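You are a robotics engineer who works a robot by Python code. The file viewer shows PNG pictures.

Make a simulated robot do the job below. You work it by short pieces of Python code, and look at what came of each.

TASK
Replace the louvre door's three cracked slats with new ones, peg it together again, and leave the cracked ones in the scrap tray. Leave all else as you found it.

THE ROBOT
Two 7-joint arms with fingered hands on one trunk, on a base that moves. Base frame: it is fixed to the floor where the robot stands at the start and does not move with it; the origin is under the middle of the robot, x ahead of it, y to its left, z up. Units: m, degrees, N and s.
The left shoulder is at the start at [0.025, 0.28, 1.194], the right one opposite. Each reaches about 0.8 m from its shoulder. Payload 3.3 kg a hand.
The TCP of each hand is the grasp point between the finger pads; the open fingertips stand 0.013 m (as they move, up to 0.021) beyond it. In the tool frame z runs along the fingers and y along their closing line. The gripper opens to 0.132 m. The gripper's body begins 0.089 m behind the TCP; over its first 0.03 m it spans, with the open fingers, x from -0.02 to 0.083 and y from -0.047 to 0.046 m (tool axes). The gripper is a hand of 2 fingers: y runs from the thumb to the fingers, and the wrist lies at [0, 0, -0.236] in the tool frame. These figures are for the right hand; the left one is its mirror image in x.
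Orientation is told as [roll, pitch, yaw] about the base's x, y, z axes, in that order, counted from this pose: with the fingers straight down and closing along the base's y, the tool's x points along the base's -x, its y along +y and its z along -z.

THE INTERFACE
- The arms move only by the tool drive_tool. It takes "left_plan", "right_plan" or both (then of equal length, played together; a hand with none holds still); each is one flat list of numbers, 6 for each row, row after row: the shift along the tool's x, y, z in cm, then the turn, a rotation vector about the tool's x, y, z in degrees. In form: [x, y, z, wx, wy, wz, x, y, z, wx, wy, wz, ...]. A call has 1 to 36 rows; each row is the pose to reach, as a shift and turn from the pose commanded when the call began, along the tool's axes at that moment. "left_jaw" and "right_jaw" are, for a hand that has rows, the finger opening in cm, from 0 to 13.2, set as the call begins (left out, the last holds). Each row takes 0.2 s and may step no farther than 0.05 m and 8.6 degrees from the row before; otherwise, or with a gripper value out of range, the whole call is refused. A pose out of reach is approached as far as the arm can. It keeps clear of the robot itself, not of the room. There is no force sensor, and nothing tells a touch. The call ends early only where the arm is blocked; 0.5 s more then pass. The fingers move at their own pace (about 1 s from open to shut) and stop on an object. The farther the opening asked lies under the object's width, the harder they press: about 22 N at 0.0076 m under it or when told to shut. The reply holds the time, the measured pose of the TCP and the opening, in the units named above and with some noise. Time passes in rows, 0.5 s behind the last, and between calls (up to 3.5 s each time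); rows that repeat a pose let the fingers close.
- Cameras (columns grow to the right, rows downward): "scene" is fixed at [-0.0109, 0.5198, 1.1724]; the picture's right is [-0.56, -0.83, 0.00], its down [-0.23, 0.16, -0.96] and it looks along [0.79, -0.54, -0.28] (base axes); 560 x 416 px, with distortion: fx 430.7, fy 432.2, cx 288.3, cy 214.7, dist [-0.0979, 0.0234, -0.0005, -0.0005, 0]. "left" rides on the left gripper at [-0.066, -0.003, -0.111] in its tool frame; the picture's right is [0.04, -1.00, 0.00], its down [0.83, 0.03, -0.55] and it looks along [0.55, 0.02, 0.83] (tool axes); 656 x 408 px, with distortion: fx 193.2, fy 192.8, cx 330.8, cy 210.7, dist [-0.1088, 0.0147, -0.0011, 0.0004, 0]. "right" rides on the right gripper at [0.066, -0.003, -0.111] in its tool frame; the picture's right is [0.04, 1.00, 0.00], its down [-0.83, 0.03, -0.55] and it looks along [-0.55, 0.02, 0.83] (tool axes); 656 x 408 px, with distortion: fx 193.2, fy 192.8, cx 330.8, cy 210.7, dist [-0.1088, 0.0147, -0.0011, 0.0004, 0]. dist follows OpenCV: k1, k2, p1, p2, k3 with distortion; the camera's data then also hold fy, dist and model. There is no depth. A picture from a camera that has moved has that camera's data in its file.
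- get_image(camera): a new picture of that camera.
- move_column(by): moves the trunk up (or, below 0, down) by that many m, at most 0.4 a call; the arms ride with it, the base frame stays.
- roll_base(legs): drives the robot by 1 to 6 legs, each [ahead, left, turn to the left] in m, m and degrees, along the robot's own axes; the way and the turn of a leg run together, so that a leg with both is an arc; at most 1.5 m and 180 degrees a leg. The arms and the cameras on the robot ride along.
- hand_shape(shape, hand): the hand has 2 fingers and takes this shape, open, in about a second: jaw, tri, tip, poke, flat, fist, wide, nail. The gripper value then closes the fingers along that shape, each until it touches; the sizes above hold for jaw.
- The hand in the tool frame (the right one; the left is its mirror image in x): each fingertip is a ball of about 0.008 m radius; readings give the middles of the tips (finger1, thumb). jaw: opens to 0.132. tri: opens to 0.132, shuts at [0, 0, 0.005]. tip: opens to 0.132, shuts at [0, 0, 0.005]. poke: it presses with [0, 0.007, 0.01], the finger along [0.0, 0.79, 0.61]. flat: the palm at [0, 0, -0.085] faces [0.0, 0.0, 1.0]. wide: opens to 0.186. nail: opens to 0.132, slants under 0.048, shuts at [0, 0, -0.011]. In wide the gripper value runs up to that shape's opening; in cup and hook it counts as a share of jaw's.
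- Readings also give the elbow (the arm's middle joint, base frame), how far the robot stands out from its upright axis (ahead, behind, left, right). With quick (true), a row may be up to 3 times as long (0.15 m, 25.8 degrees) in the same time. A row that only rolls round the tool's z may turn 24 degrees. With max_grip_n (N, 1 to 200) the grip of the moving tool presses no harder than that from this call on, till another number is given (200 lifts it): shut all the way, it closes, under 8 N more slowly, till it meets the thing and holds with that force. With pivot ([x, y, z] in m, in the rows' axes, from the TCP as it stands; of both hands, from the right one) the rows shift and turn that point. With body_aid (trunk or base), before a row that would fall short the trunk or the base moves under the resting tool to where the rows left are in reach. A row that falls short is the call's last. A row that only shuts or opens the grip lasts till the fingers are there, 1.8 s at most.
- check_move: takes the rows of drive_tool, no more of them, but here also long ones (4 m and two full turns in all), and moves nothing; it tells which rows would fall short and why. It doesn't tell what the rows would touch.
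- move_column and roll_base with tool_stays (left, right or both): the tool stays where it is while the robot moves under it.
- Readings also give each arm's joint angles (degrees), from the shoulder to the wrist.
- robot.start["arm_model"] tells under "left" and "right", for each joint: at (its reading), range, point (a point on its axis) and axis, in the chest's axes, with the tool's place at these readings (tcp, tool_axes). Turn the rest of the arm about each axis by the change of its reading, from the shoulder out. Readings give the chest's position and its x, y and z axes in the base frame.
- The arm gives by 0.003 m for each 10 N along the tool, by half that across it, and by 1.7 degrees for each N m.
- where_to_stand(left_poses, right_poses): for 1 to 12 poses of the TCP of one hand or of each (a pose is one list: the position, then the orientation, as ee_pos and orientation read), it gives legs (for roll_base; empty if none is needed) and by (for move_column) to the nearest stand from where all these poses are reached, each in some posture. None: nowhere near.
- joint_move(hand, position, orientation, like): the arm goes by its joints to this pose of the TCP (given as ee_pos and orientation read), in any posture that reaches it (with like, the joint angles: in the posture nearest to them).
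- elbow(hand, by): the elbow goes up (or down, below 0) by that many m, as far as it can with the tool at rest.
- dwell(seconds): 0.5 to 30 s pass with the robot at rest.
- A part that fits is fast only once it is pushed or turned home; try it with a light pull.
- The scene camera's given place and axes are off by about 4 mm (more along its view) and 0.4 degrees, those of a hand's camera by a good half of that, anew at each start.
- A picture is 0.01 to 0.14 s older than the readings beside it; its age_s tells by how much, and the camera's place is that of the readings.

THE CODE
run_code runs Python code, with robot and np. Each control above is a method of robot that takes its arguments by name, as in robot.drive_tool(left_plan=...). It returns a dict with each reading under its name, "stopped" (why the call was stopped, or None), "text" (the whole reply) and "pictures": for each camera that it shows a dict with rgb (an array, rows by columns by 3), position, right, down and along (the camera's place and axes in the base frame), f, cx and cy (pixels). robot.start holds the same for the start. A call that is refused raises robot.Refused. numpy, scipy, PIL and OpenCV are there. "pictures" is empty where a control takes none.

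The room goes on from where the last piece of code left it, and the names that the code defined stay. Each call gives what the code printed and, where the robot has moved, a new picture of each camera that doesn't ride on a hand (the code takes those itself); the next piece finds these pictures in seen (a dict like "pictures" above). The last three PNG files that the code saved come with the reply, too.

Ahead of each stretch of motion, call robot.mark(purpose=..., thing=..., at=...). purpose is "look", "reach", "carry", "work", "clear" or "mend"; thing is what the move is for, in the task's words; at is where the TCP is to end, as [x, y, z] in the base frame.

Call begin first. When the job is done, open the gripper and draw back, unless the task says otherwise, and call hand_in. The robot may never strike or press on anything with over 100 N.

Request:
begin()

```text
The code runs in /workdir/runs/start0.
clock: 0.0
left_ee_pos: [0.4189, 0.3091, 1.0483]
left_orientation: [0.1, 0.0, 0.0]
left_grip_width: 0.1318
left_shape: jaw
left_fingertips: [[-0.0005, 0.0741, 0.0051], [-0.0001, -0.0748, 0.0049]]
left_joint angles: [131.3, 32.2, -119.7, 90.6, -83.8, 32.6, -128.6]
left_elbow: [0.2343, 0.4143, 1.3493]
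right_ee_pos: [0.3387, -0.0759, 1.0903]
right_orientation: [-0.1, 0.1, 0.1]
right_grip_width: 0.132
right_shape: jaw
right_fingertips: [[-0.0006, 0.0737, 0.005], [-0.0001, -0.0739, 0.0049]]
right_joint angles: [131.9, 4.0, -96.7, 93.6, -83.7, 39.8, 89.4]
right_elbow: [0.2493, -0.2711, 1.3818]
trunk travel left (down, up): [-0.475, 0.286]
robot x, y, heading: [0.0014, 0.0004, 0.0]
stands out: [0.51, 0.297, 0.491, 0.339]
chest position: [0.0094, 0.0009, 1.1925]
chest axes: [[0.9996, 0.0, -0.0297], [0.0, 1.0, -0.0011], [0.0297, 0.0011, 0.9996]]
at 0 s; pictures: scene
```

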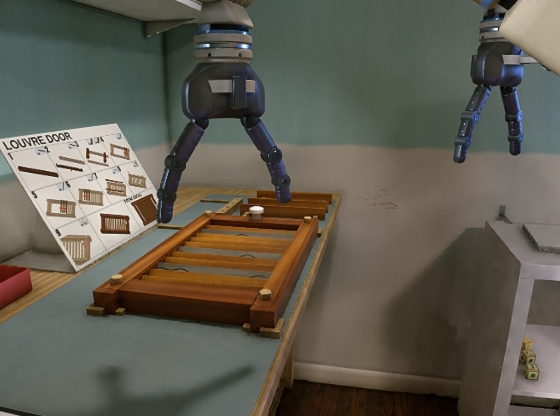

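```python
from PIL import Image
import cv2, json
print(robot.start.keys())
print(robot.start['arm_model'])
def save(p,name,s=2):
    im=Image.fromarray(p['rgb']); im=im.resize((im.width*s,im.height*s),Image.LANCZOS); im.save(name)
P={}
for c in ['scene','left','right']:
    r=robot.get_image(camera=c); p=r['pictures'][c]; P[c]=p
    print(c,{k:v for k,v in p.items() if k!='rgb'})
    save(p,c+'0.png',3 if c=='scene' else 2)
```

```text
dict_keys(['stopped', 'text', 'clock', 'left_ee_pos', 'left_orientation', 'left_grip_width', 'left_shape', 'left_fingertips', 'left_joint angles', 'left_elbow', 'right_ee_pos', 'right_orientation', 'right_grip_width', 'right_shape', 'right_fingertips', 'right_joint angles', 'right_elbow', 'trunk travel left (down, up)', 'robot x, y, heading', 'stands out', 'chest position', 'chest axes', 'pictures', 'arm_model'])
{'left': {'at': [131.3, 32.22, -119.72, 90.59, -83.76, 32.6, -128.62], 'range': [[-66.0, 170.0], [-23.0, 147.0], [-147.0, 147.0], [2.0, 144.0], [-84.0, 84.0], [-115.0, 115.0], [-172.0, 172.0]], 'point': [[0.0154, 0.2129, 0.0011], [0.0154, 0.2789, 0.0012], [0.0708, 0.3255, 0.0502], [0.219, 0.4132, 0.1628], [0.3696, 0.2816, 0.1646], [0.4013, 0.3054, 0.106], [0.4031, 0.3055, 0.0511]], 'axis': [[0.0, -1.0, -0.0011], [-0.6628, -0.0008, 0.7488], [-0.6334, -0.5327, -0.5613], [0.3777, 0.4203, -0.8251], [-0.6403, -0.5251, -0.5606], [-0.6239, 0.7813, -0.0192], [-0.0326, -0.0014, 0.9995]], 'slides': [False, False, False, False, False, False, False], 'tcp': [0.409, 0.3058, -0.1302], 'tool_axes': [[-0.9995, -0.0001, -0.0326], [-0.0001, 1.0, 0.0014], [0.0326, 0.0014, -0.9995]]}, 'right': {'at': [131.87, 4.0, -96.74, 93.59, -83.7, 39.83, 89.41], 'range': [[-66.0, 170.0], [-23.0, 147.0], [-147.0, 147.0], [2.0, 144.0], [-84.0, 84.0], [-115.0, 115.0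], [-172.0, 172.0]], 'point': [[0.0154, -0.2155, 0.0006], [0.0154, -0.2815, 0.0006], [0.0801, -0.2877, 0.059], [0.2347, -0.274, 0.1941], [0.2724, -0.0775, 0.1968], [0.3194, -0.078, 0.144], [0.3212, -0.078, 0.089]], 'axis': [[0.0, -1.0, -0.0011], [0.6703, 0.0008, -0.7421], [0.7403, -0.0704, 0.6685], [-0.6596, 0.1162, 0.7426], [0.747, -0.0083, 0.6648], [0.0106, 0.9999, 0.0006], [0.032, 0.0003, -0.9995]], 'slides': [False, False, False, False, False, False, False], 'tcp': [0.327, -0.0779, -0.0923], 'tool_axes': [[-0.9995, 0.0003, -0.032], [0.0003, 1.0, 0.0003], [0.032, 0.0003, -0.9995]]}}
scene {'position': array([-0.0109,  0.5198,  1.1724]), 'right': array([-0.5616, -0.8274,  0.    ]), 'down': array([-0.2301,  0.1562, -0.9605]), 'along': array([ 0.7947, -0.5395, -0.2782]), 'f': 430.7, 'cx': 288.3, 'cy': 214.7, 'fy': 432.2, 'dist': array([-0.0979,  0.0234, -0.0005, -0.0005,  0.    ]), 'model': 'radial', 'age_s': 0.078}
left {'position': array([0.4848, 0.3048, 1.1571]), 'right': array([-0.0421, -0.9991,  0.0023]), 'down': array([-0.8318,  0.0363,  0.5538]), 'along': array([-0.5534,  0.0214, -0.8327]), 'f': 193.2, 'cx': 330.8, 'cy': 210.7, 'fy': 192.8, 'dist': array([-0.1088,  0.0147, -0.0011,  0.0004,  0.    ]), 'model': 'radial', 'age_s': 0.086}
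right {'position': array([ 0.2716, -0.0786,  1.2005]), 'right': array([-0.0419,  0.9991, -0.002 ]), 'down': array([0.8338, 0.0361, 0.5509]), 'along': array([ 0.5505,  0.0214, -0.8345]), 'f': 193.2, 'cx': 330.8, 'cy': 210.7, 'fy': 192.8, 'dist': array([-0.1088,  0.0147, -0.0011,  0.0004,  0.    ]), 'model': 'radial', 'age_s': 0.078}
at 0 s; pictures: scene0.png, left0.png, right0.png
```

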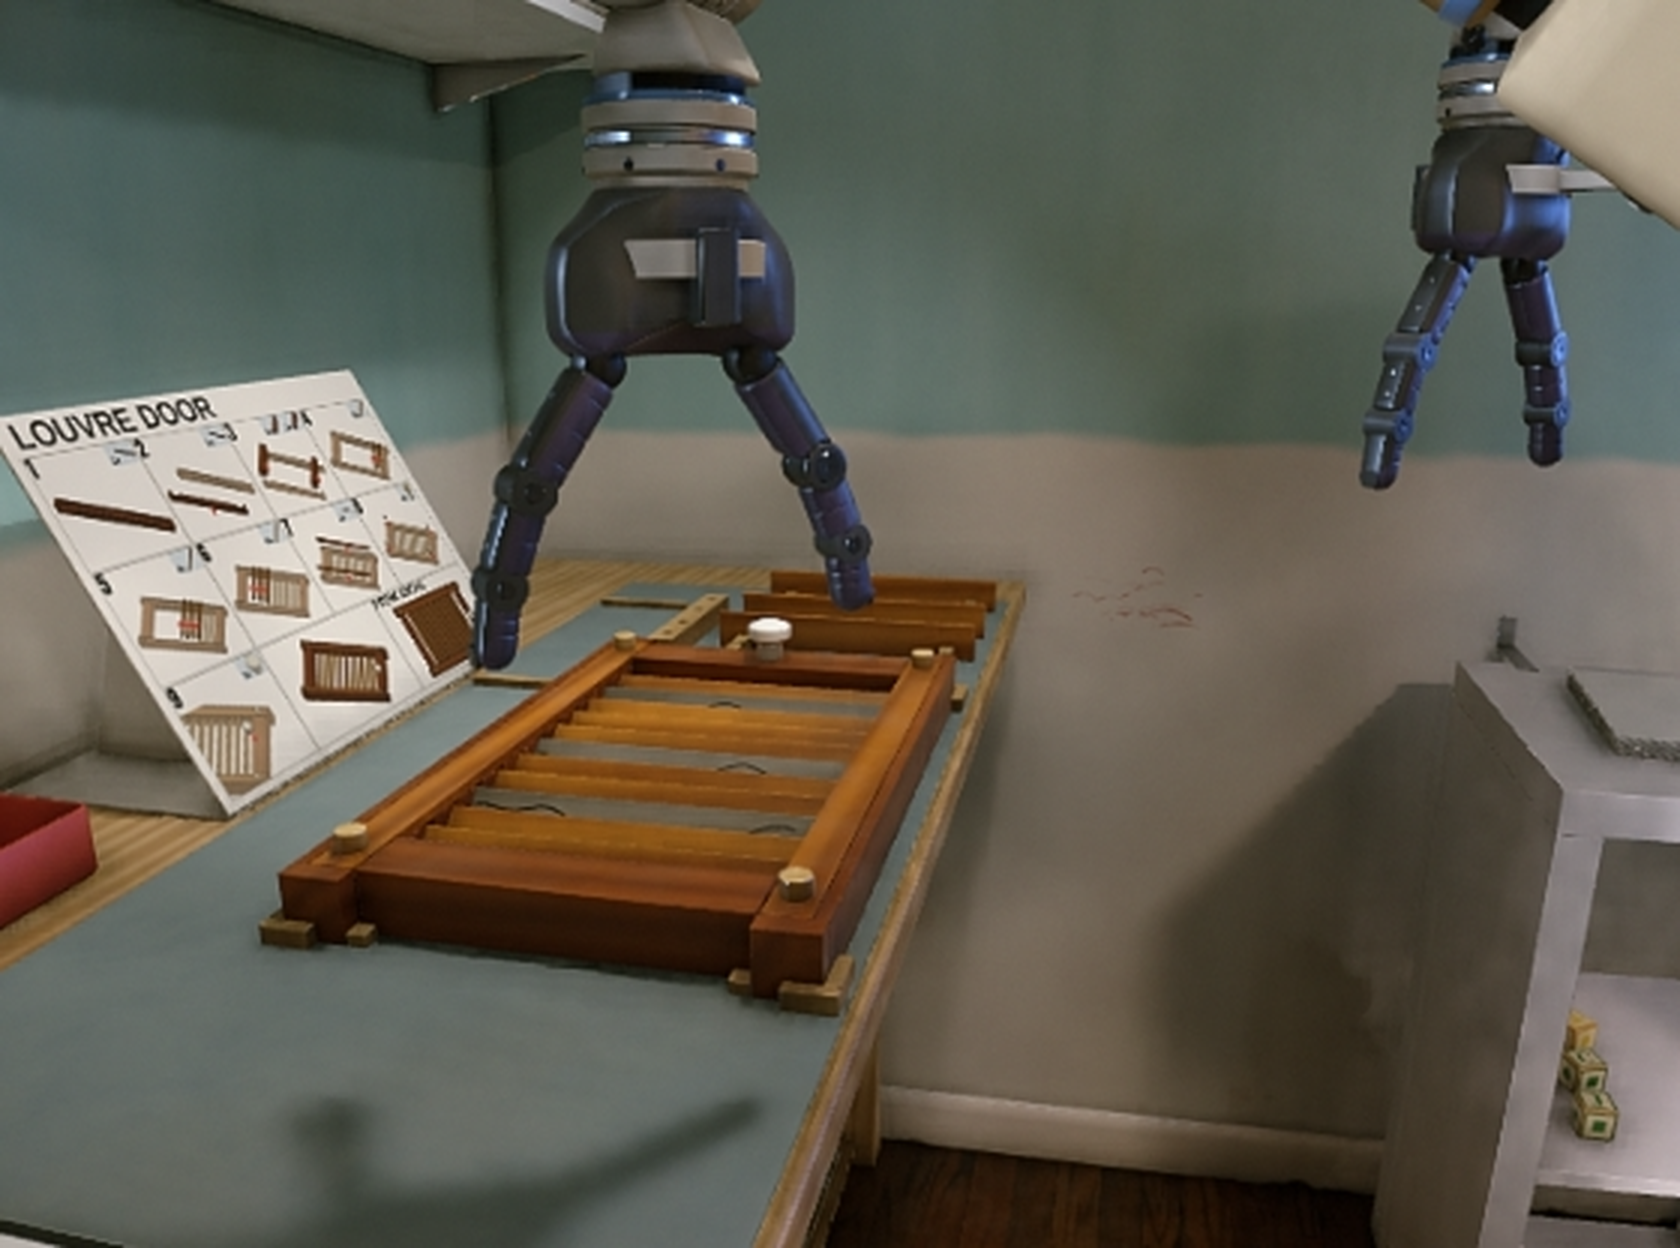

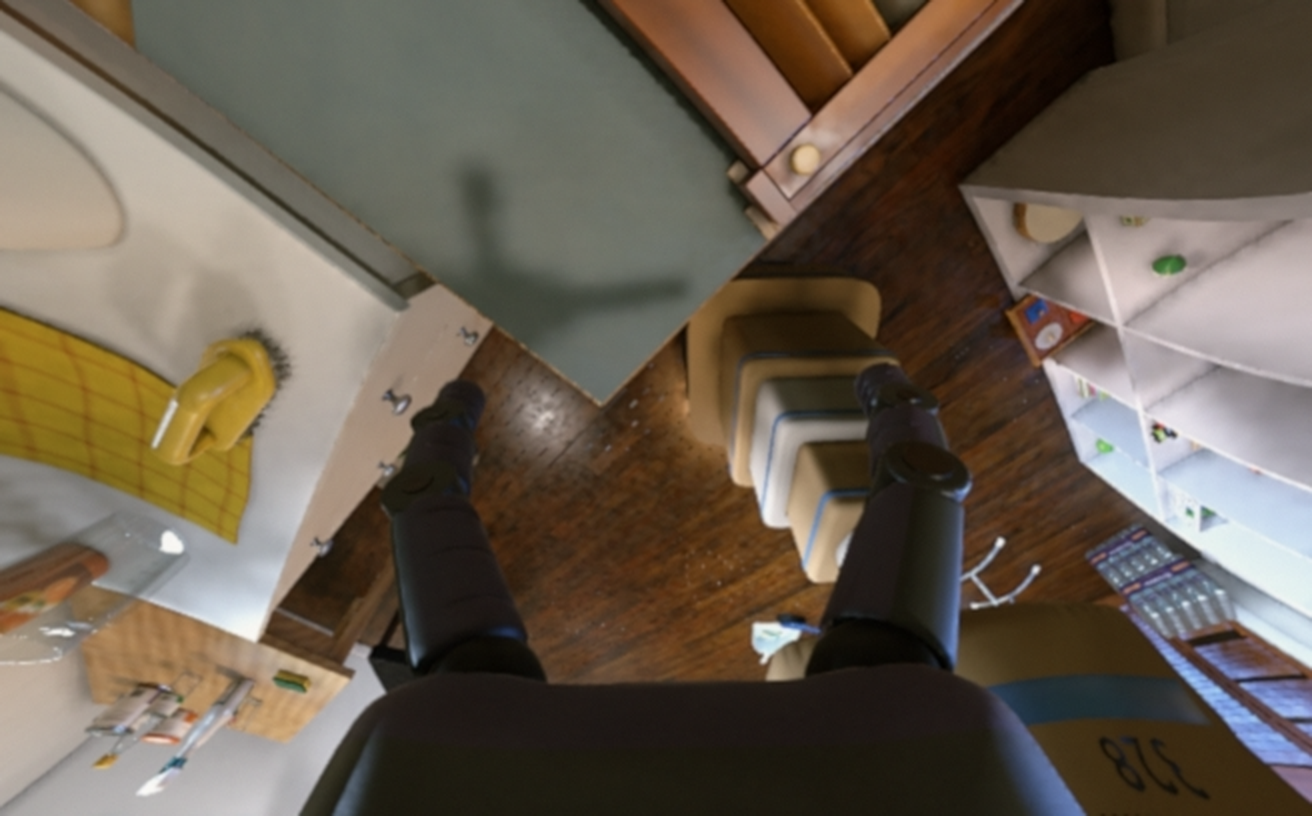

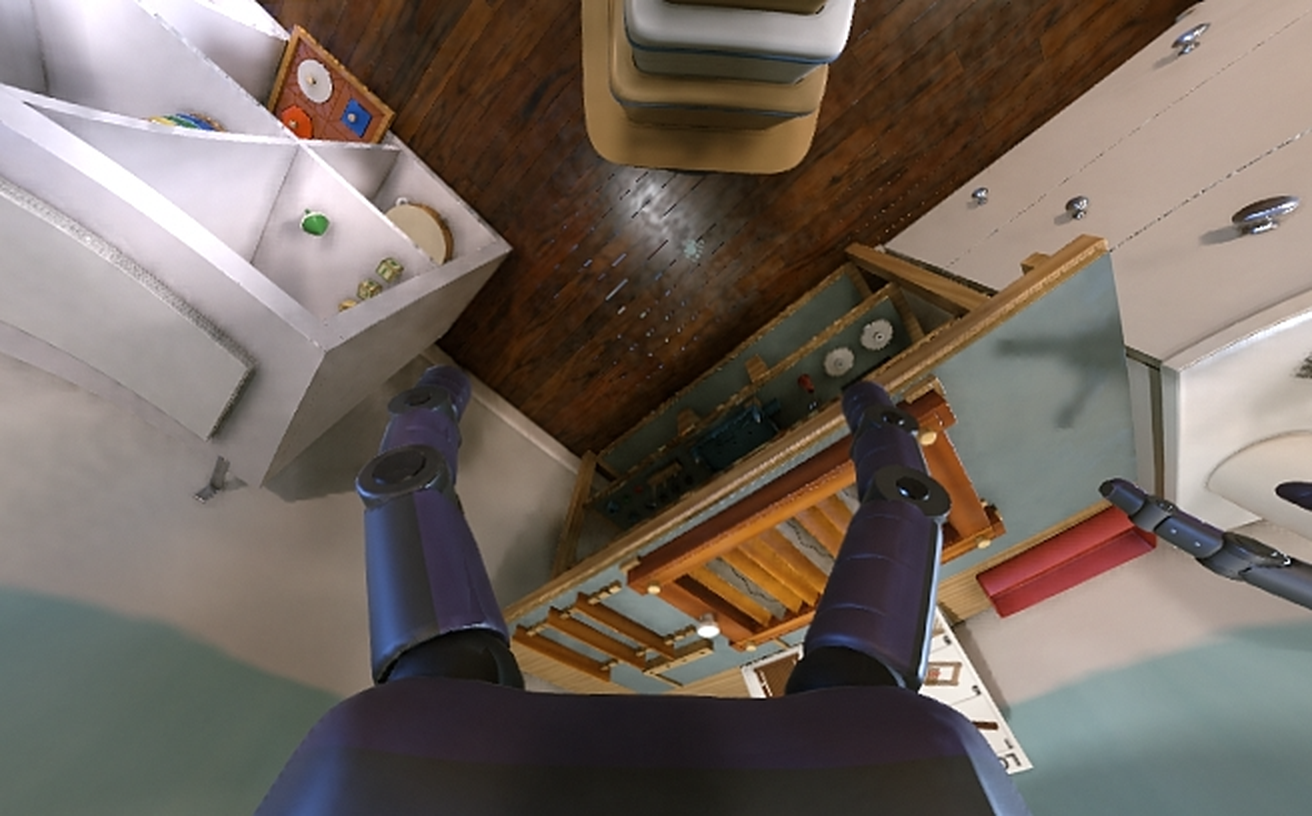

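```python
def avg(c,n=6):
    ims=[];
    for i in range(n):
        p=robot.get_image(camera=c)['pictures'][c]; ims.append(p['rgb'].astype(float))
    p=dict(p); p['rgb']=np.clip(np.mean(ims,0),0,255).astype(np.uint8); return p
def crop(p,box,name,s=6):
    im=Image.fromarray(p['rgb']).crop(box); im=im.resize((im.width*s,im.height*s),Image.BICUBIC); im.save(name)
S0=avg('scene',8)
crop(S0,(0,115,170,280),'a.png',8)
crop(S0,(80,180,350,345),'b.png',6)
R0=avg('right',4)
crop(R0,(240,170,600,400),'c.png',4)
print(robot.get_image(camera='scene')['clock'])
```

```text
Traceback (most recent call last):
  File "code2", line 14, in <module>
    print(robot.get_image(camera='scene')['clock'])
          ~~~~~~~~~~~~~~~~~~~~~~~~~~~~~~~^^^^^^^^^
KeyError: 'clock'
at 0 s; pictures: a.png, b.png, c.png
```

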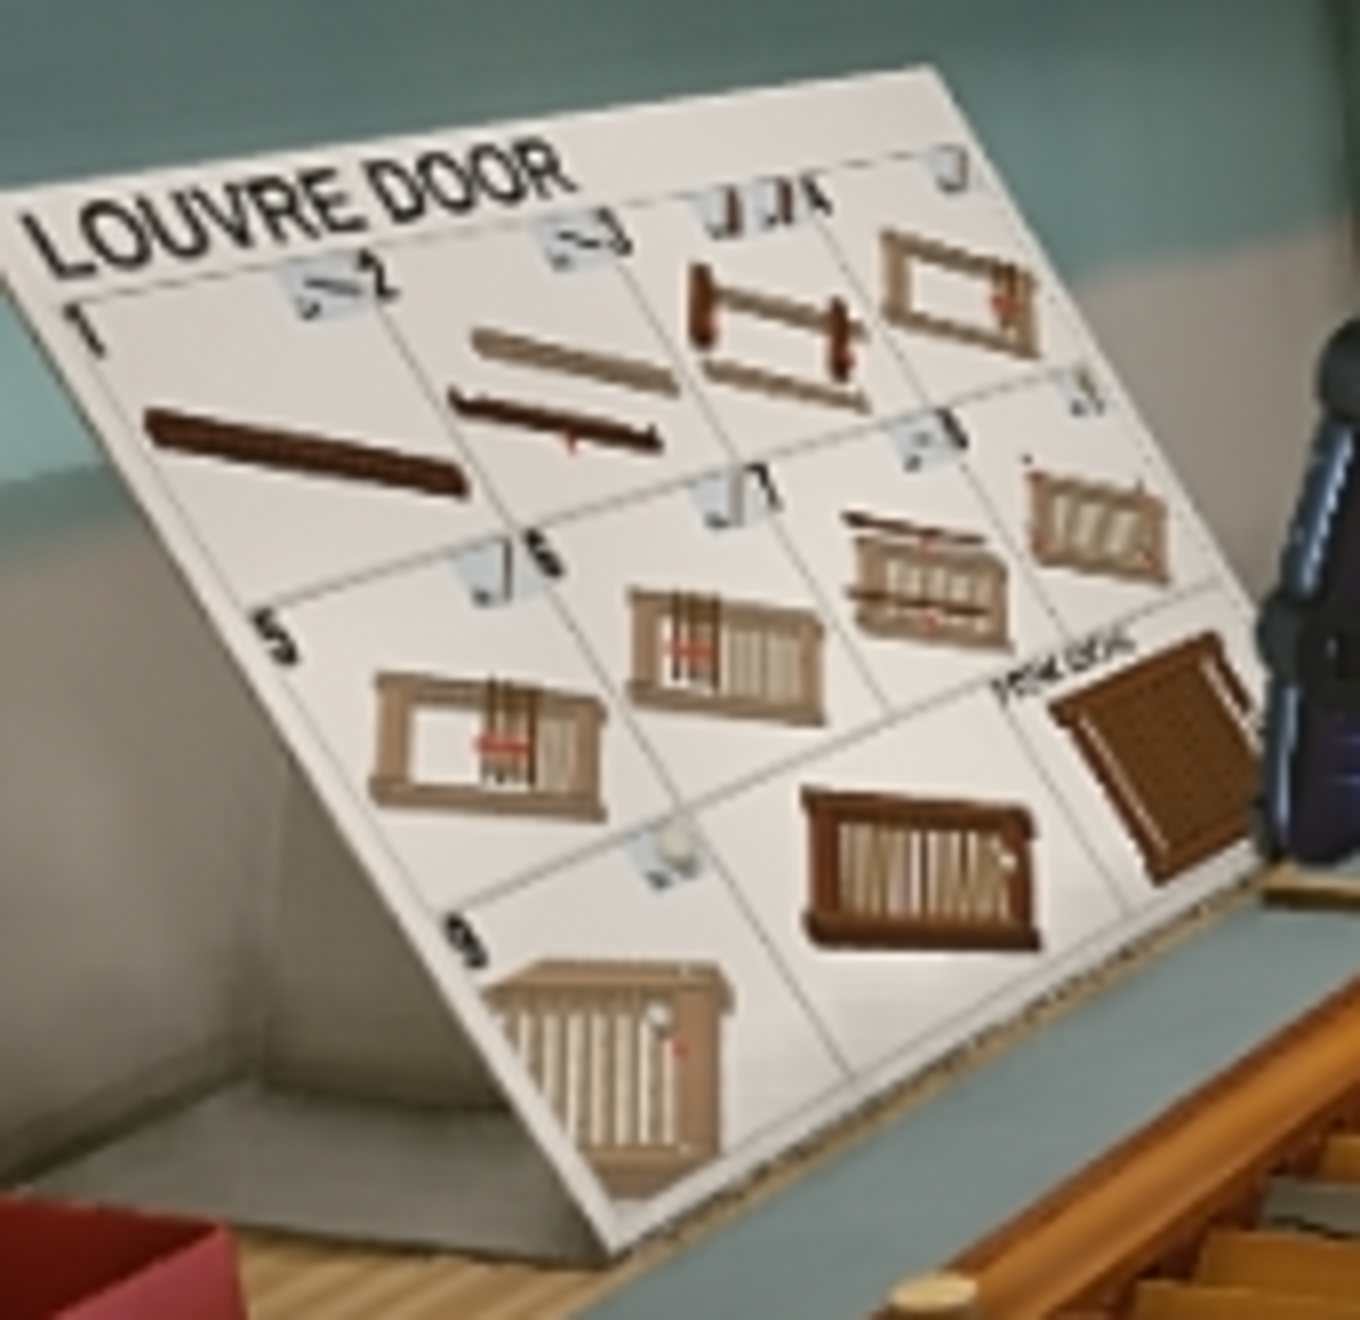

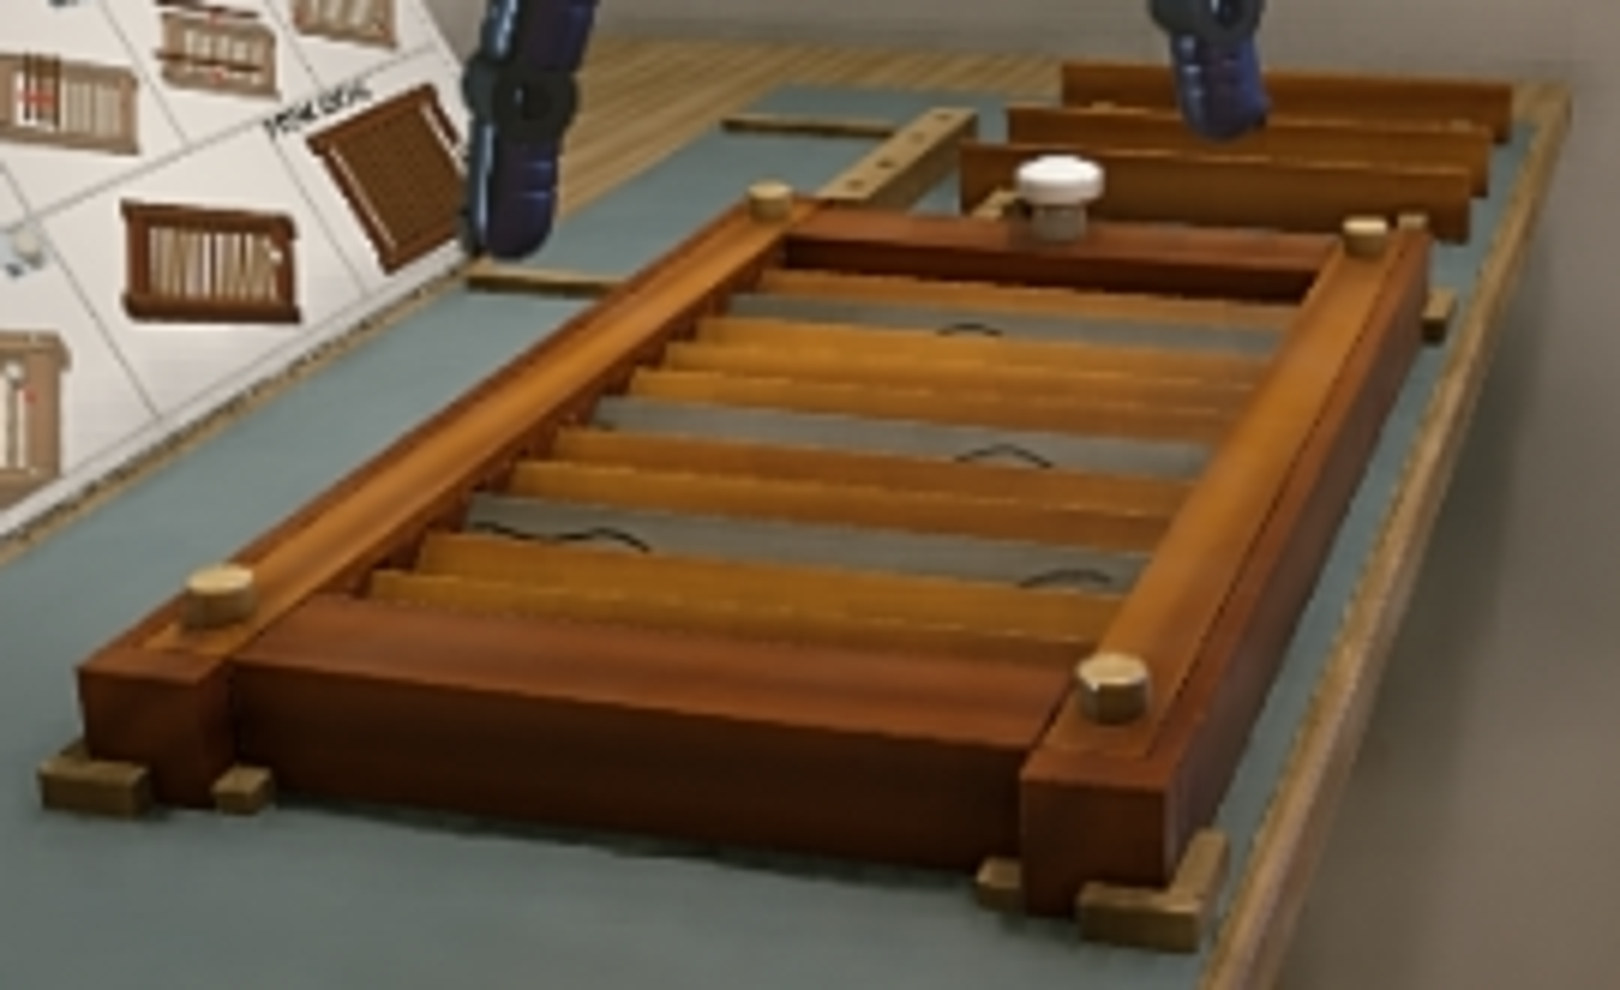

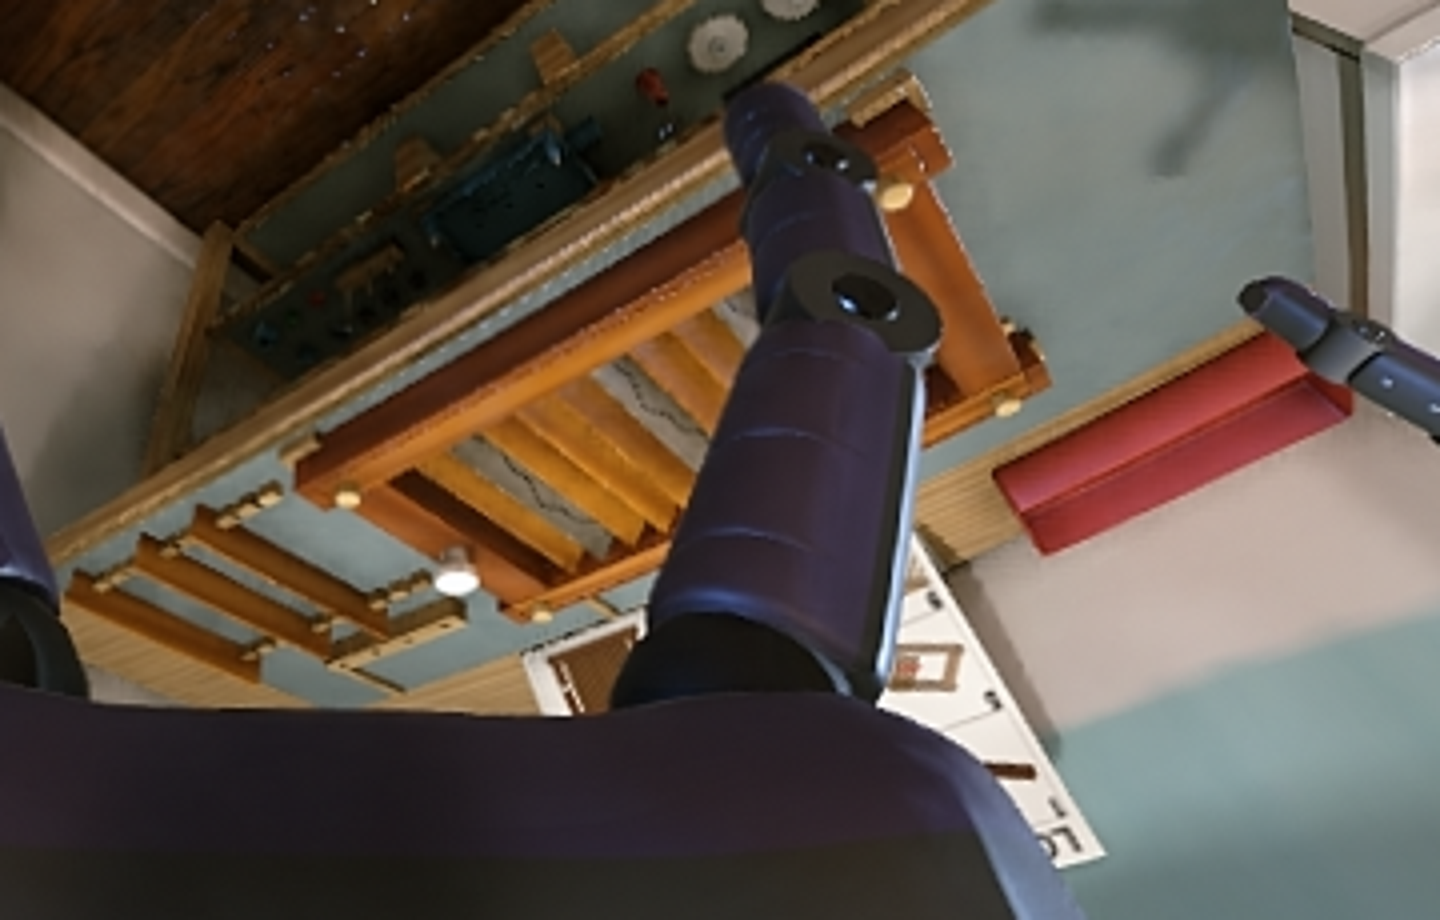

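```python
from scipy.spatial.transform import Rotation as Rot
from scipy.optimize import least_squares
np.set_printoptions(precision=4,suppress=True,linewidth=160)
def KD(p): return np.array([[p['f'],0,p['cx']],[0,p['fy'],p['cy']],[0,0,1.]]),np.array(p['dist'],float)
def Rc(p):
    M=np.array([p['right'],p['down'],p['along']],float); U,_,V=np.linalg.svd(M); return U@V
def ray(p,uv):
    K,D=KD(p)
    xd=np.array([(uv[0]-K[0,2])/K[0,0],(uv[1]-K[1,2])/K[1,1]]); x=xd.copy()
    for i in range(60):
        r2=x@x; rad=1+D[0]*r2+D[1]*r2**2+D[4]*r2**3
        t=np.array([2*D[2]*x[0]*x[1]+D[3]*(r2+2*x[0]**2),D[2]*(r2+2*x[1]**2)+2*D[3]*x[0]*x[1]])
        x=(xd-t)/rad
    d=Rc(p).T@np.array([x[0],x[1],1.]); return np.array(p['position'],float),d/np.linalg.norm(d)
def proj(p,X):
    K,D=KD(p); X=np.atleast_2d(X); c=(X-p['position'])@Rc(p).T
    x=c[:,0]/c[:,2]; y=c[:,1]/c[:,2]; r2=x*x+y*y; rad=1+D[0]*r2+D[1]*r2**2+D[4]*r2**3
    xd=x*rad+2*D[2]*x*y+D[3]*(r2+2*x*x); yd=y*rad+D[2]*(r2+2*y*y)+2*D[3]*x*y
    out=np.stack([K[0,0]*xd+K[0,2],K[1,1]*yd+K[1,2]],1); out[c[:,2]<=0]=-1e4
    return out
def onz(p,uv,z):
    o,d=ray(p,uv); return o+d*(z-o[2])/d[2]
def tri(*obs):
    A=np.zeros((3,3)); b=np.zeros(3)
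    for p,uv in obs:
        o,d=ray(p,uv); M=np.eye(3)-np.outer(d,d); A+=M; b+=M@o
    X=np.linalg.solve(A,b)
    return X,[np.round(proj(p,X)[0]-uv,1).tolist() for p,uv in obs]
L0=avg('left',4)
sb=lambda x,y:(80+x/6-.5,180+y/6-.5)
rc=lambda x,y:(240+x/4-.5,170+y/4-.5)
for n,a,b in [('pegNL',(1113,668),(897,197)),('pegFL',(220,578),(1007,407)),('pegNR',(1366,224),(347,499)),('pegFR',(770,189),(541,616)),('knob',(1060,167),(457,580))]:
    print(n,tri((S0,sb(*a)),(R0,rc(*b))))
print(tri((S0,sb(1113,668)),(R0,rc(897,197)),(L0,(806/2-.5,158/2-.5))))
print('bench corner',tri((L0,(601/2,405/2)),(R0,(1107/2,244/2))))
```

```text
pegNL (array([0.4933, 0.218 , 0.8818]), [[1.0, 1.3], [0.5, 1.1]])
pegFL (array([0.6726, 0.394 , 0.8813]), [[0.9, 1.8], [0.6, 1.1]])
pegNR (array([ 0.7763, -0.0706,  0.8801]), [[0.6, 1.0], [0.2, 0.9]])
pegFR (array([0.9564, 0.105 , 0.88  ]), [[0.5, 1.1], [0.2, 0.9]])
knob (array([0.8632, 0.0183, 0.8962]), [[0.7, 1.5], [0.3, 1.3]])
(array([0.4934, 0.217 , 0.8822]), [[1.5, 0.9], [0.2, 1.2], [-1.2, 0.3]])
bench corner (array([0.2845, 0.3745, 0.825 ]), [[-0.4, 0.9], [-1.2, 0.6]])
at 0 s; pictures: none, as the robot has not moved
```

```python
TH=np.radians(44.45); O=np.array([0.7247,0.1616,0]); 
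RB=Rot.from_euler('z',TH).as_matrix()
def W(b): return O+RB@np.array(b,float)
def B(w): return RB.T@(np.array(w,float)-O)
def ortho(p,z,xr=(-0.3,0.5),yr=(-0.8,0.6),res=0.001,name=None,grid=0.05):
    xs=np.arange(xr[1],xr[0],-res); ys=np.arange(yr[1],yr[0],-res)
    X,Y=np.meshgrid(xs,ys,indexing='ij')
    Pw=np.stack([X.ravel(),Y.ravel(),np.full(X.size,z)],1)@RB.T+O
    uv=proj(p,Pw).astype(np.float32)
    c=(Pw-p['position'])@Rc(p).T; bad=(np.hypot(c[:,0],c[:,1])/np.maximum(c[:,2],1e-6))>2.6
    uv[bad]=-1e4
    im=cv2.remap(p['rgb'],uv[:,0].reshape(X.shape),uv[:,1].reshape(X.shape),cv2.INTER_CUBIC)
    im=np.ascontiguousarray(im)
    if grid:
        ov=im.copy()
        for x in np.arange(np.ceil(xr[0]/grid)*grid,xr[1],grid):
            r=int(round((xr[1]-x)/res)); cv2.line(ov,(0,r),(im.shape[1],r),(0,255,255),1); cv2.putText(im,'%.3f'%x,(0,r-2),0,0.4,(255,255,255),1); cv2.putText(ov,'%.3f'%x,(0,r-2),0,0.4,(255,255,255),1)
        for y in np.arange(np.ceil(yr[0]/grid)*grid,yr[1],grid):
            c_=int(round((yr[1]-y)/res)); cv2.line(ov,(c_,0),(c_,im.shape[0]),(0,255,255),1); cv2.putText(im,'%.3f'%y,(c_+2,12),0,0.4,(255,255,255),1); cv2.putText(ov,'%.3f'%y,(c_+2,12),0,0.4,(255,255,255),1)
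        im=cv2.addWeighted(im,0.75,ov,0.25,0)
    if name: Image.fromarray(im).save(name)
    return im
ortho(S0,0.825,name='a.png'); ortho(R0,0.825,name='b.png')
print('robot',B([0,0,0]),'scene',B(S0['position']))
print('bench corner',B([0.2845,0.3745,0.825]))
# floor
for n,uv in [('shelf bottom corner',(511,248)),('shelf wall',(437,345)),('bench leg L',(850,250)),('bench leg R',(585,458)),('base FL',(810,170)),('base FR',(600,165)),('cab',(885,245))]:
    print(n,B(onz(R0,(uv[0]/2,uv[1]/2),0)))
print('shelf top',tri((S0,(1562/3,790/3)),(R0,(328/2,348/2))), tri((S0,(1458/3,662/3)),(R0,(262/2,485/2))))
print(B(tri((S0,(1562/3,790/3)),(R0,(328/2,348/2)))[0]),B(tri((S0,(1458/3,662/3)),(R0,(262/2,485/2)))[0]))
```

```text
robot [-0.6305  0.3921  0.    ] scene [-0.2743  0.7708  1.1724]
bench corner [-0.1652  0.4602  0.825 ]
shelf bottom corner [-0.6608 -0.3059  0.    ]
shelf wall [-0.6523 -0.7489  0.    ]
bench leg L [0.0155 0.4423 0.    ]
bench leg R [ 0.0209 -0.7322  0.    ]
base FL [-0.2442  0.4628  0.    ]
base FR [-0.6285  0.0431  0.    ]
cab [0.0721 0.5345 0.    ]
shelf top (array([ 0.4646, -0.5079,  0.7646]), [[0.6, 0.1], [0.4, 0.4]]) (array([ 0.7263, -0.7715,  0.7651]), [[-0.0, -0.0], [-0.0, -0.0]])
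[-0.6545 -0.2958  0.7646] [-0.6523 -0.6672  0.7651]
at 0 s; pictures: a.png, b.png
```

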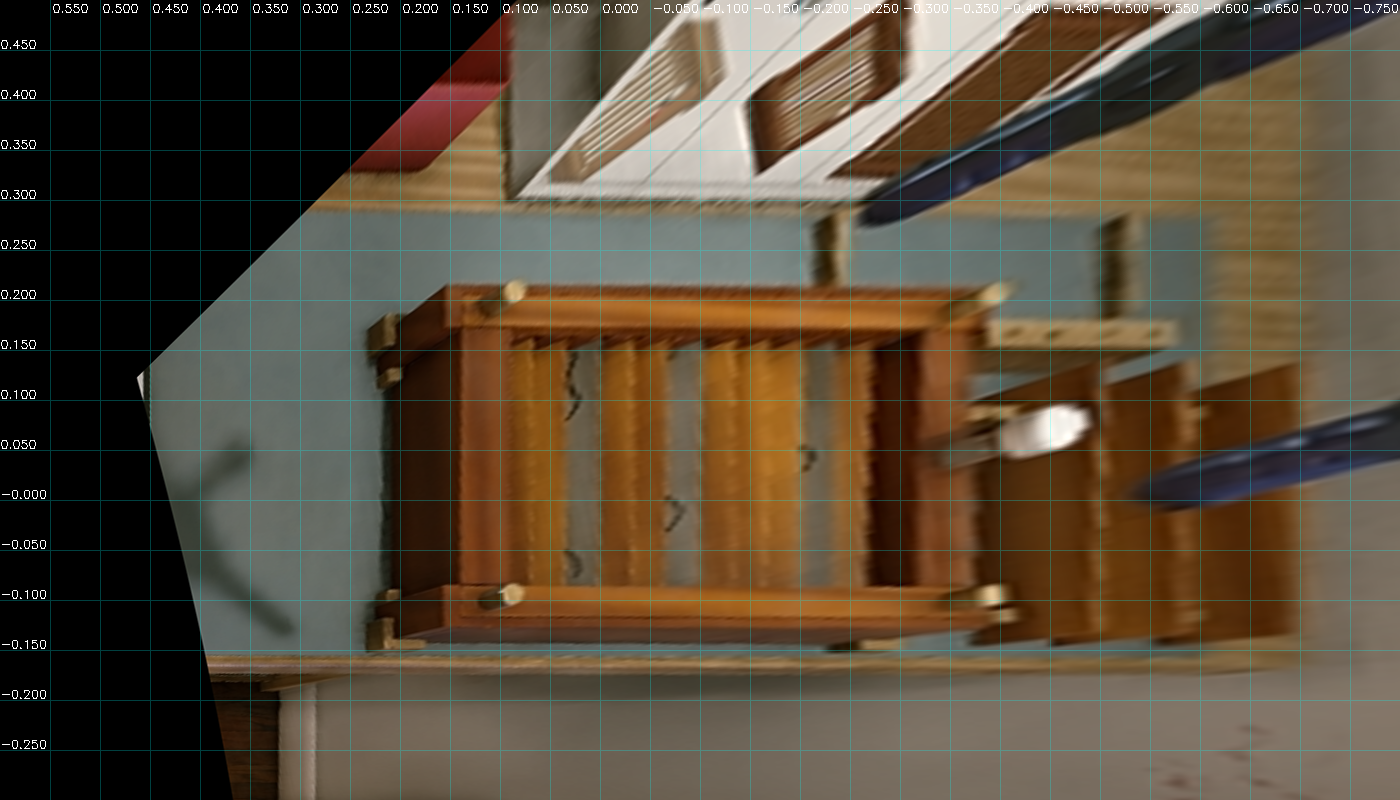

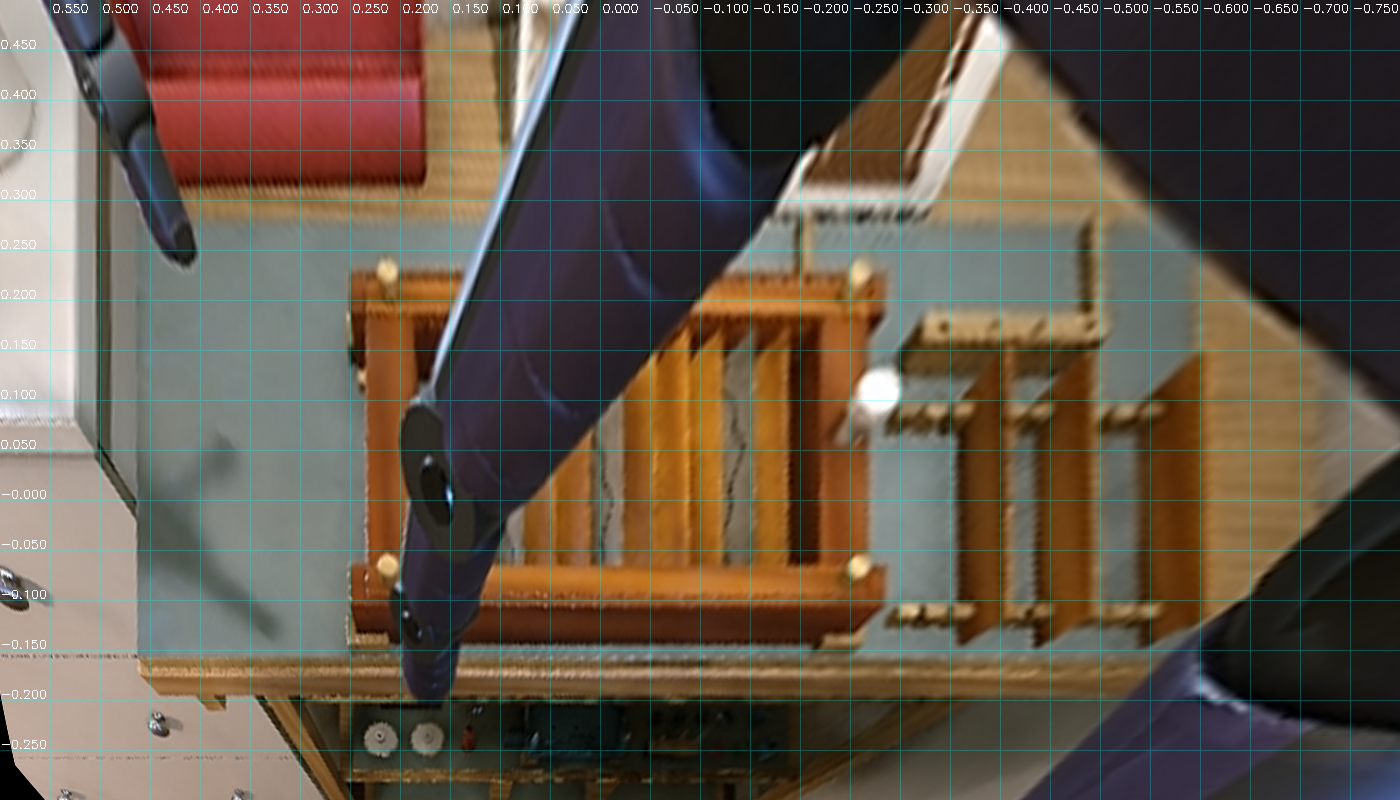

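```python
AM=robot.start['arm_model']
def fk_chest(h,q):
    m=AM[h]; R=np.eye(3); t=np.zeros(3); pts=[]
    for i in range(7):
        a=np.array(m['axis'][i]); a=a/np.linalg.norm(a); p=np.array(m['point'][i])
        pts.append(R@p+t)
        Ri=Rot.from_rotvec(a*np.radians(q[i]-m['at'][i])).as_matrix()
        t=R@(p-Ri@p)+t; R=R@Ri
    return R@np.array(m['tcp'])+t, R@np.array(m['tool_axes']).T, np.array(pts)
R0T=np.diag([-1.,1,-1])
def ori2R(o): return Rot.from_euler('xyz',o,degrees=True).as_matrix()@R0T
def R2ori(R): return Rot.from_matrix(R@R0T).as_euler('xyz',degrees=True)
st=robot.start
for h in ['left','right']:
    p,R,pts=fk_chest(h,st[h+'_joint angles']); C=np.array(st['chest axes']).T
    print(C@p+st['chest position'],R2ori(C@R),st[h+'_ee_pos'])
    p,R,pts=fk_chest(h,[0]*7); print(p,R,pts)
def pose(b,o=(0,0,0)):
    return list(W(b))+list(R2ori(RB@ori2R(o)))
for L,Rr in [([pose([0.125,0.2,0.88],(0,0,180)),pose([-0.125,0.2,0.88],(0,0,180))],[pose([0.125,-0.2,0.88]),pose([-0.125,-0.2,0.88])]),
             ([pose([0.37,0.33,0.90],(0,0,180))],[pose([0.125,-0.2,0.88])]),
             (None,[pose([0.0,-0.54,0.87]),pose([0.15,-0.45,0.87]),pose([0.25,-0.35,0.85])])]:
    kw={}
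    if L: kw['left_poses']=[[float(v) for v in x] for x in L]
    kw['right_poses']=[[float(v) for v in x] for x in Rr]
    r=robot.where_to_stand(**kw); print({k:v for k,v in r.items() if k!='pictures'})
print(tri((L0,(868/2,285/2)),(R0,(604/2,160/2))))
print(tri((L0,(692/2,440/2)),(R0,(826/2,70/2))))
```

```text
[0.4143 0.3065 1.0499] [ 0.0468 -0.1517  0.0125] [0.4189, 0.3091, 1.0483]
[ 0.0184  0.28   -0.7951] [[-0.0001  1.      0.0037]
 [ 1.      0.      0.0012]
 [ 0.0012  0.0037 -1.    ]] [[ 0.0154  0.2129  0.0011]
 [ 0.0154  0.2789  0.0012]
 [ 0.0157  0.2791 -0.0863]
 [ 0.0448  0.2794 -0.2899]
 [ 0.0172  0.2795 -0.488 ]
 [ 0.0175  0.2797 -0.5588]
 [ 0.0177  0.2797 -0.6137]]
[ 0.3336 -0.0769  1.0909] [-0.0224 -0.1935  0.027 ] [0.3387, -0.0759, 1.0903]
[ 0.0184 -0.2805 -0.7959] [[ 0.0001  1.      0.0037]
 [ 1.     -0.0001  0.0012]
 [ 0.0012  0.0037 -1.    ]] [[ 0.0154 -0.2155  0.0006]
 [ 0.0155 -0.2815  0.0005]
 [ 0.0158 -0.2814 -0.0869]
 [ 0.0448 -0.2812 -0.2906]
 [ 0.0173 -0.2809 -0.4888]
 [ 0.0175 -0.2808 -0.5595]
 [ 0.0177 -0.2807 -0.6145]]
{'stopped': None, 'text': 'legs: [[0.375, 0.0, 0.0], [0.0, 0.0, 30.0]]\nby: -0.1', 'legs': [[0.375, 0.0, 0.0], [0.0, 0.0, 30.0]], 'by': -0.1}
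{'stopped': None, 'text': 'legs: None\nby: None', 'legs': None, 'by': None}
{'stopped': None, 'text': 'legs: [[0.525, -0.075, 0.0], [0.0, 0.0, 60.0]]\nby: -0.1', 'legs': [[0.525, -0.075, 0.0], [0.0, 0.0, 60.0]], 'by': -0.1}
(array([ 0.2367, -0.2099,  0.1916]), [[0.4, -0.6], [0.4, -0.7]])
(array([0.0647, 0.2103, 0.509 ]), [[12.5, -12.5], [23.4, -16.0]])
at 0 s; pictures: scene
```

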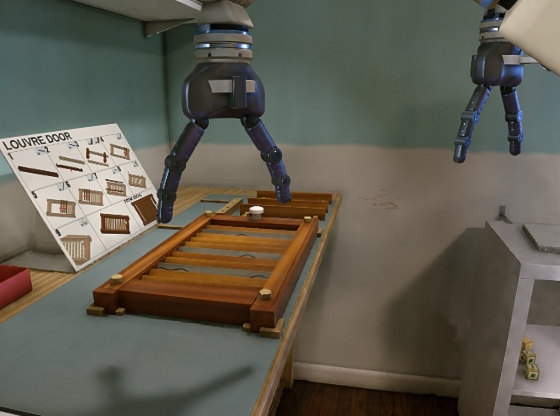

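```python
crop(L0,(320,120,560,408),'a.png',4); crop(R0,(270,0,450,110),'b.png',6)
```

```text
at 0 s; pictures: a.png, b.png
```

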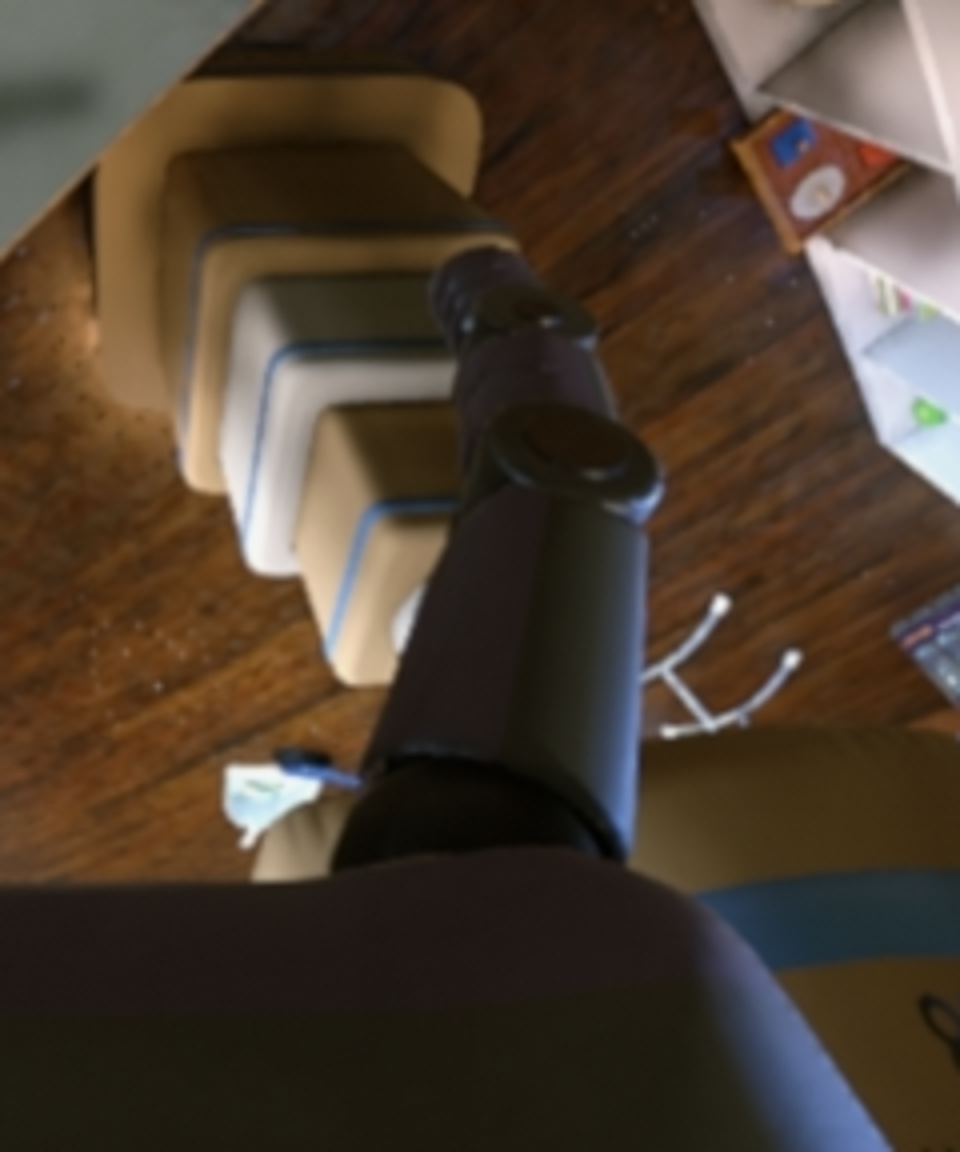

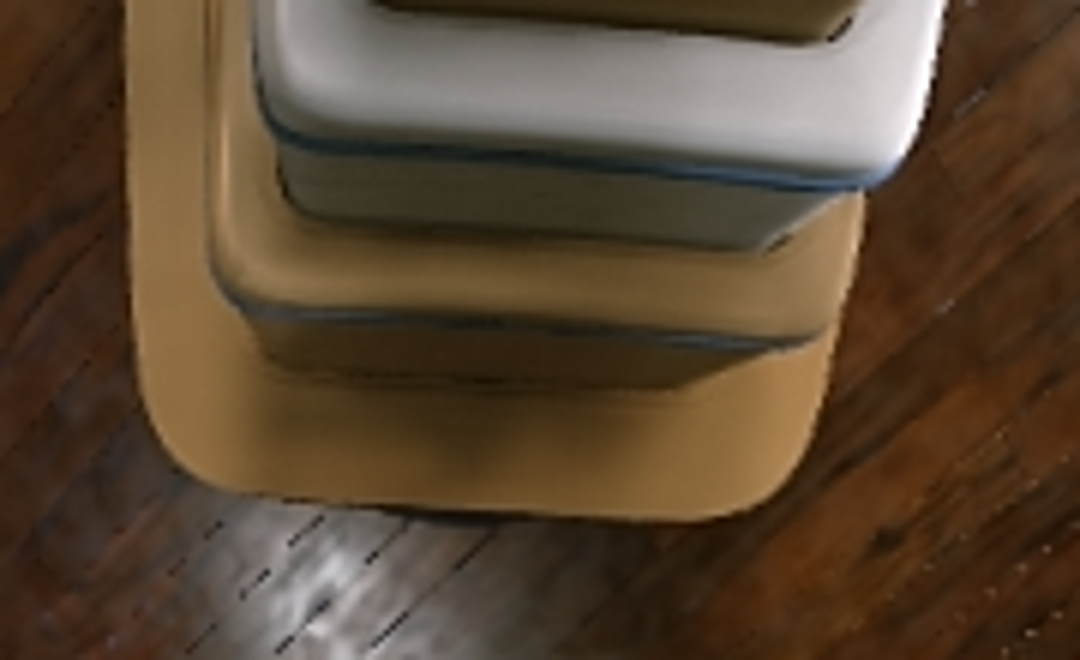

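```python
def onb(p,uv,axis,val):
    o,d=ray(p,uv); ob=B(o); db=RB.T@d; return ob+db*(val-ob[axis])/db[axis]
print('leg floor',B(onz(S0,(870/3,1162/3),0)), 'skirting',B(onz(S0,(1100/3,1165/3),0)))
print('corner',onb(S0,(500/3,300/3),1,-0.75))
bw=onb(S0,(500/3,300/3),1,-0.75)[0]
br=onb(S0,(438/3,65/3),0,bw);print('bracket',br, onb(S0,(438/3,110/3),0,bw))
print('shelf front',onb(S0,(590/3,28/3),2,br[2]),onb(S0,(530/3,2/3),2,br[2]),'shelf back',onb(S0,(280/3,2/3),0,bw))
for uv in [(850,250),(990,295),(585,458),(555,575)]:
    print(uv,onb(R0,(uv[0]/2,uv[1]/2),2,0),onb(R0,(uv[0]/2,uv[1]/2),0,-0.1),onb(R0,(uv[0]/2,uv[1]/2),0,0.0))
crop(R0,(240,100,560,320),'a.png',4); crop(S0,(230,300,350,416),'b.png',6)
```

```text
leg floor [ 0.0122 -0.6887  0.    ] skirting [-0.3004 -0.7414  0.    ]
corner [ 0.4953 -0.75    1.1411]
bracket [ 0.4953 -0.6331  1.4018] [ 0.4953 -0.6268  1.353 ]
shelf front [ 0.2451 -0.4747  1.4018] [ 0.245  -0.3436  1.4018] shelf back [ 0.4953 -0.3479  1.4187]
(850, 250) [0.0155 0.4423 0.    ] [-0.1     0.3748  0.2734] [0.     0.4332 0.0367]
(990, 295) [0.4501 0.7565 0.    ] [-0.1     0.3998  0.7012] [0.     0.4646 0.5737]
(585, 458) [ 0.0209 -0.7322  0.    ] [-0.1    -0.525   0.2832] [-0.     -0.6963  0.049 ]
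(555, 575) [ 0.4404 -1.4522  0.    ] [-0.1    -0.5257  0.696 ] [ 0.     -0.6971  0.5672]
at 0 s; pictures: a.png, b.png
```

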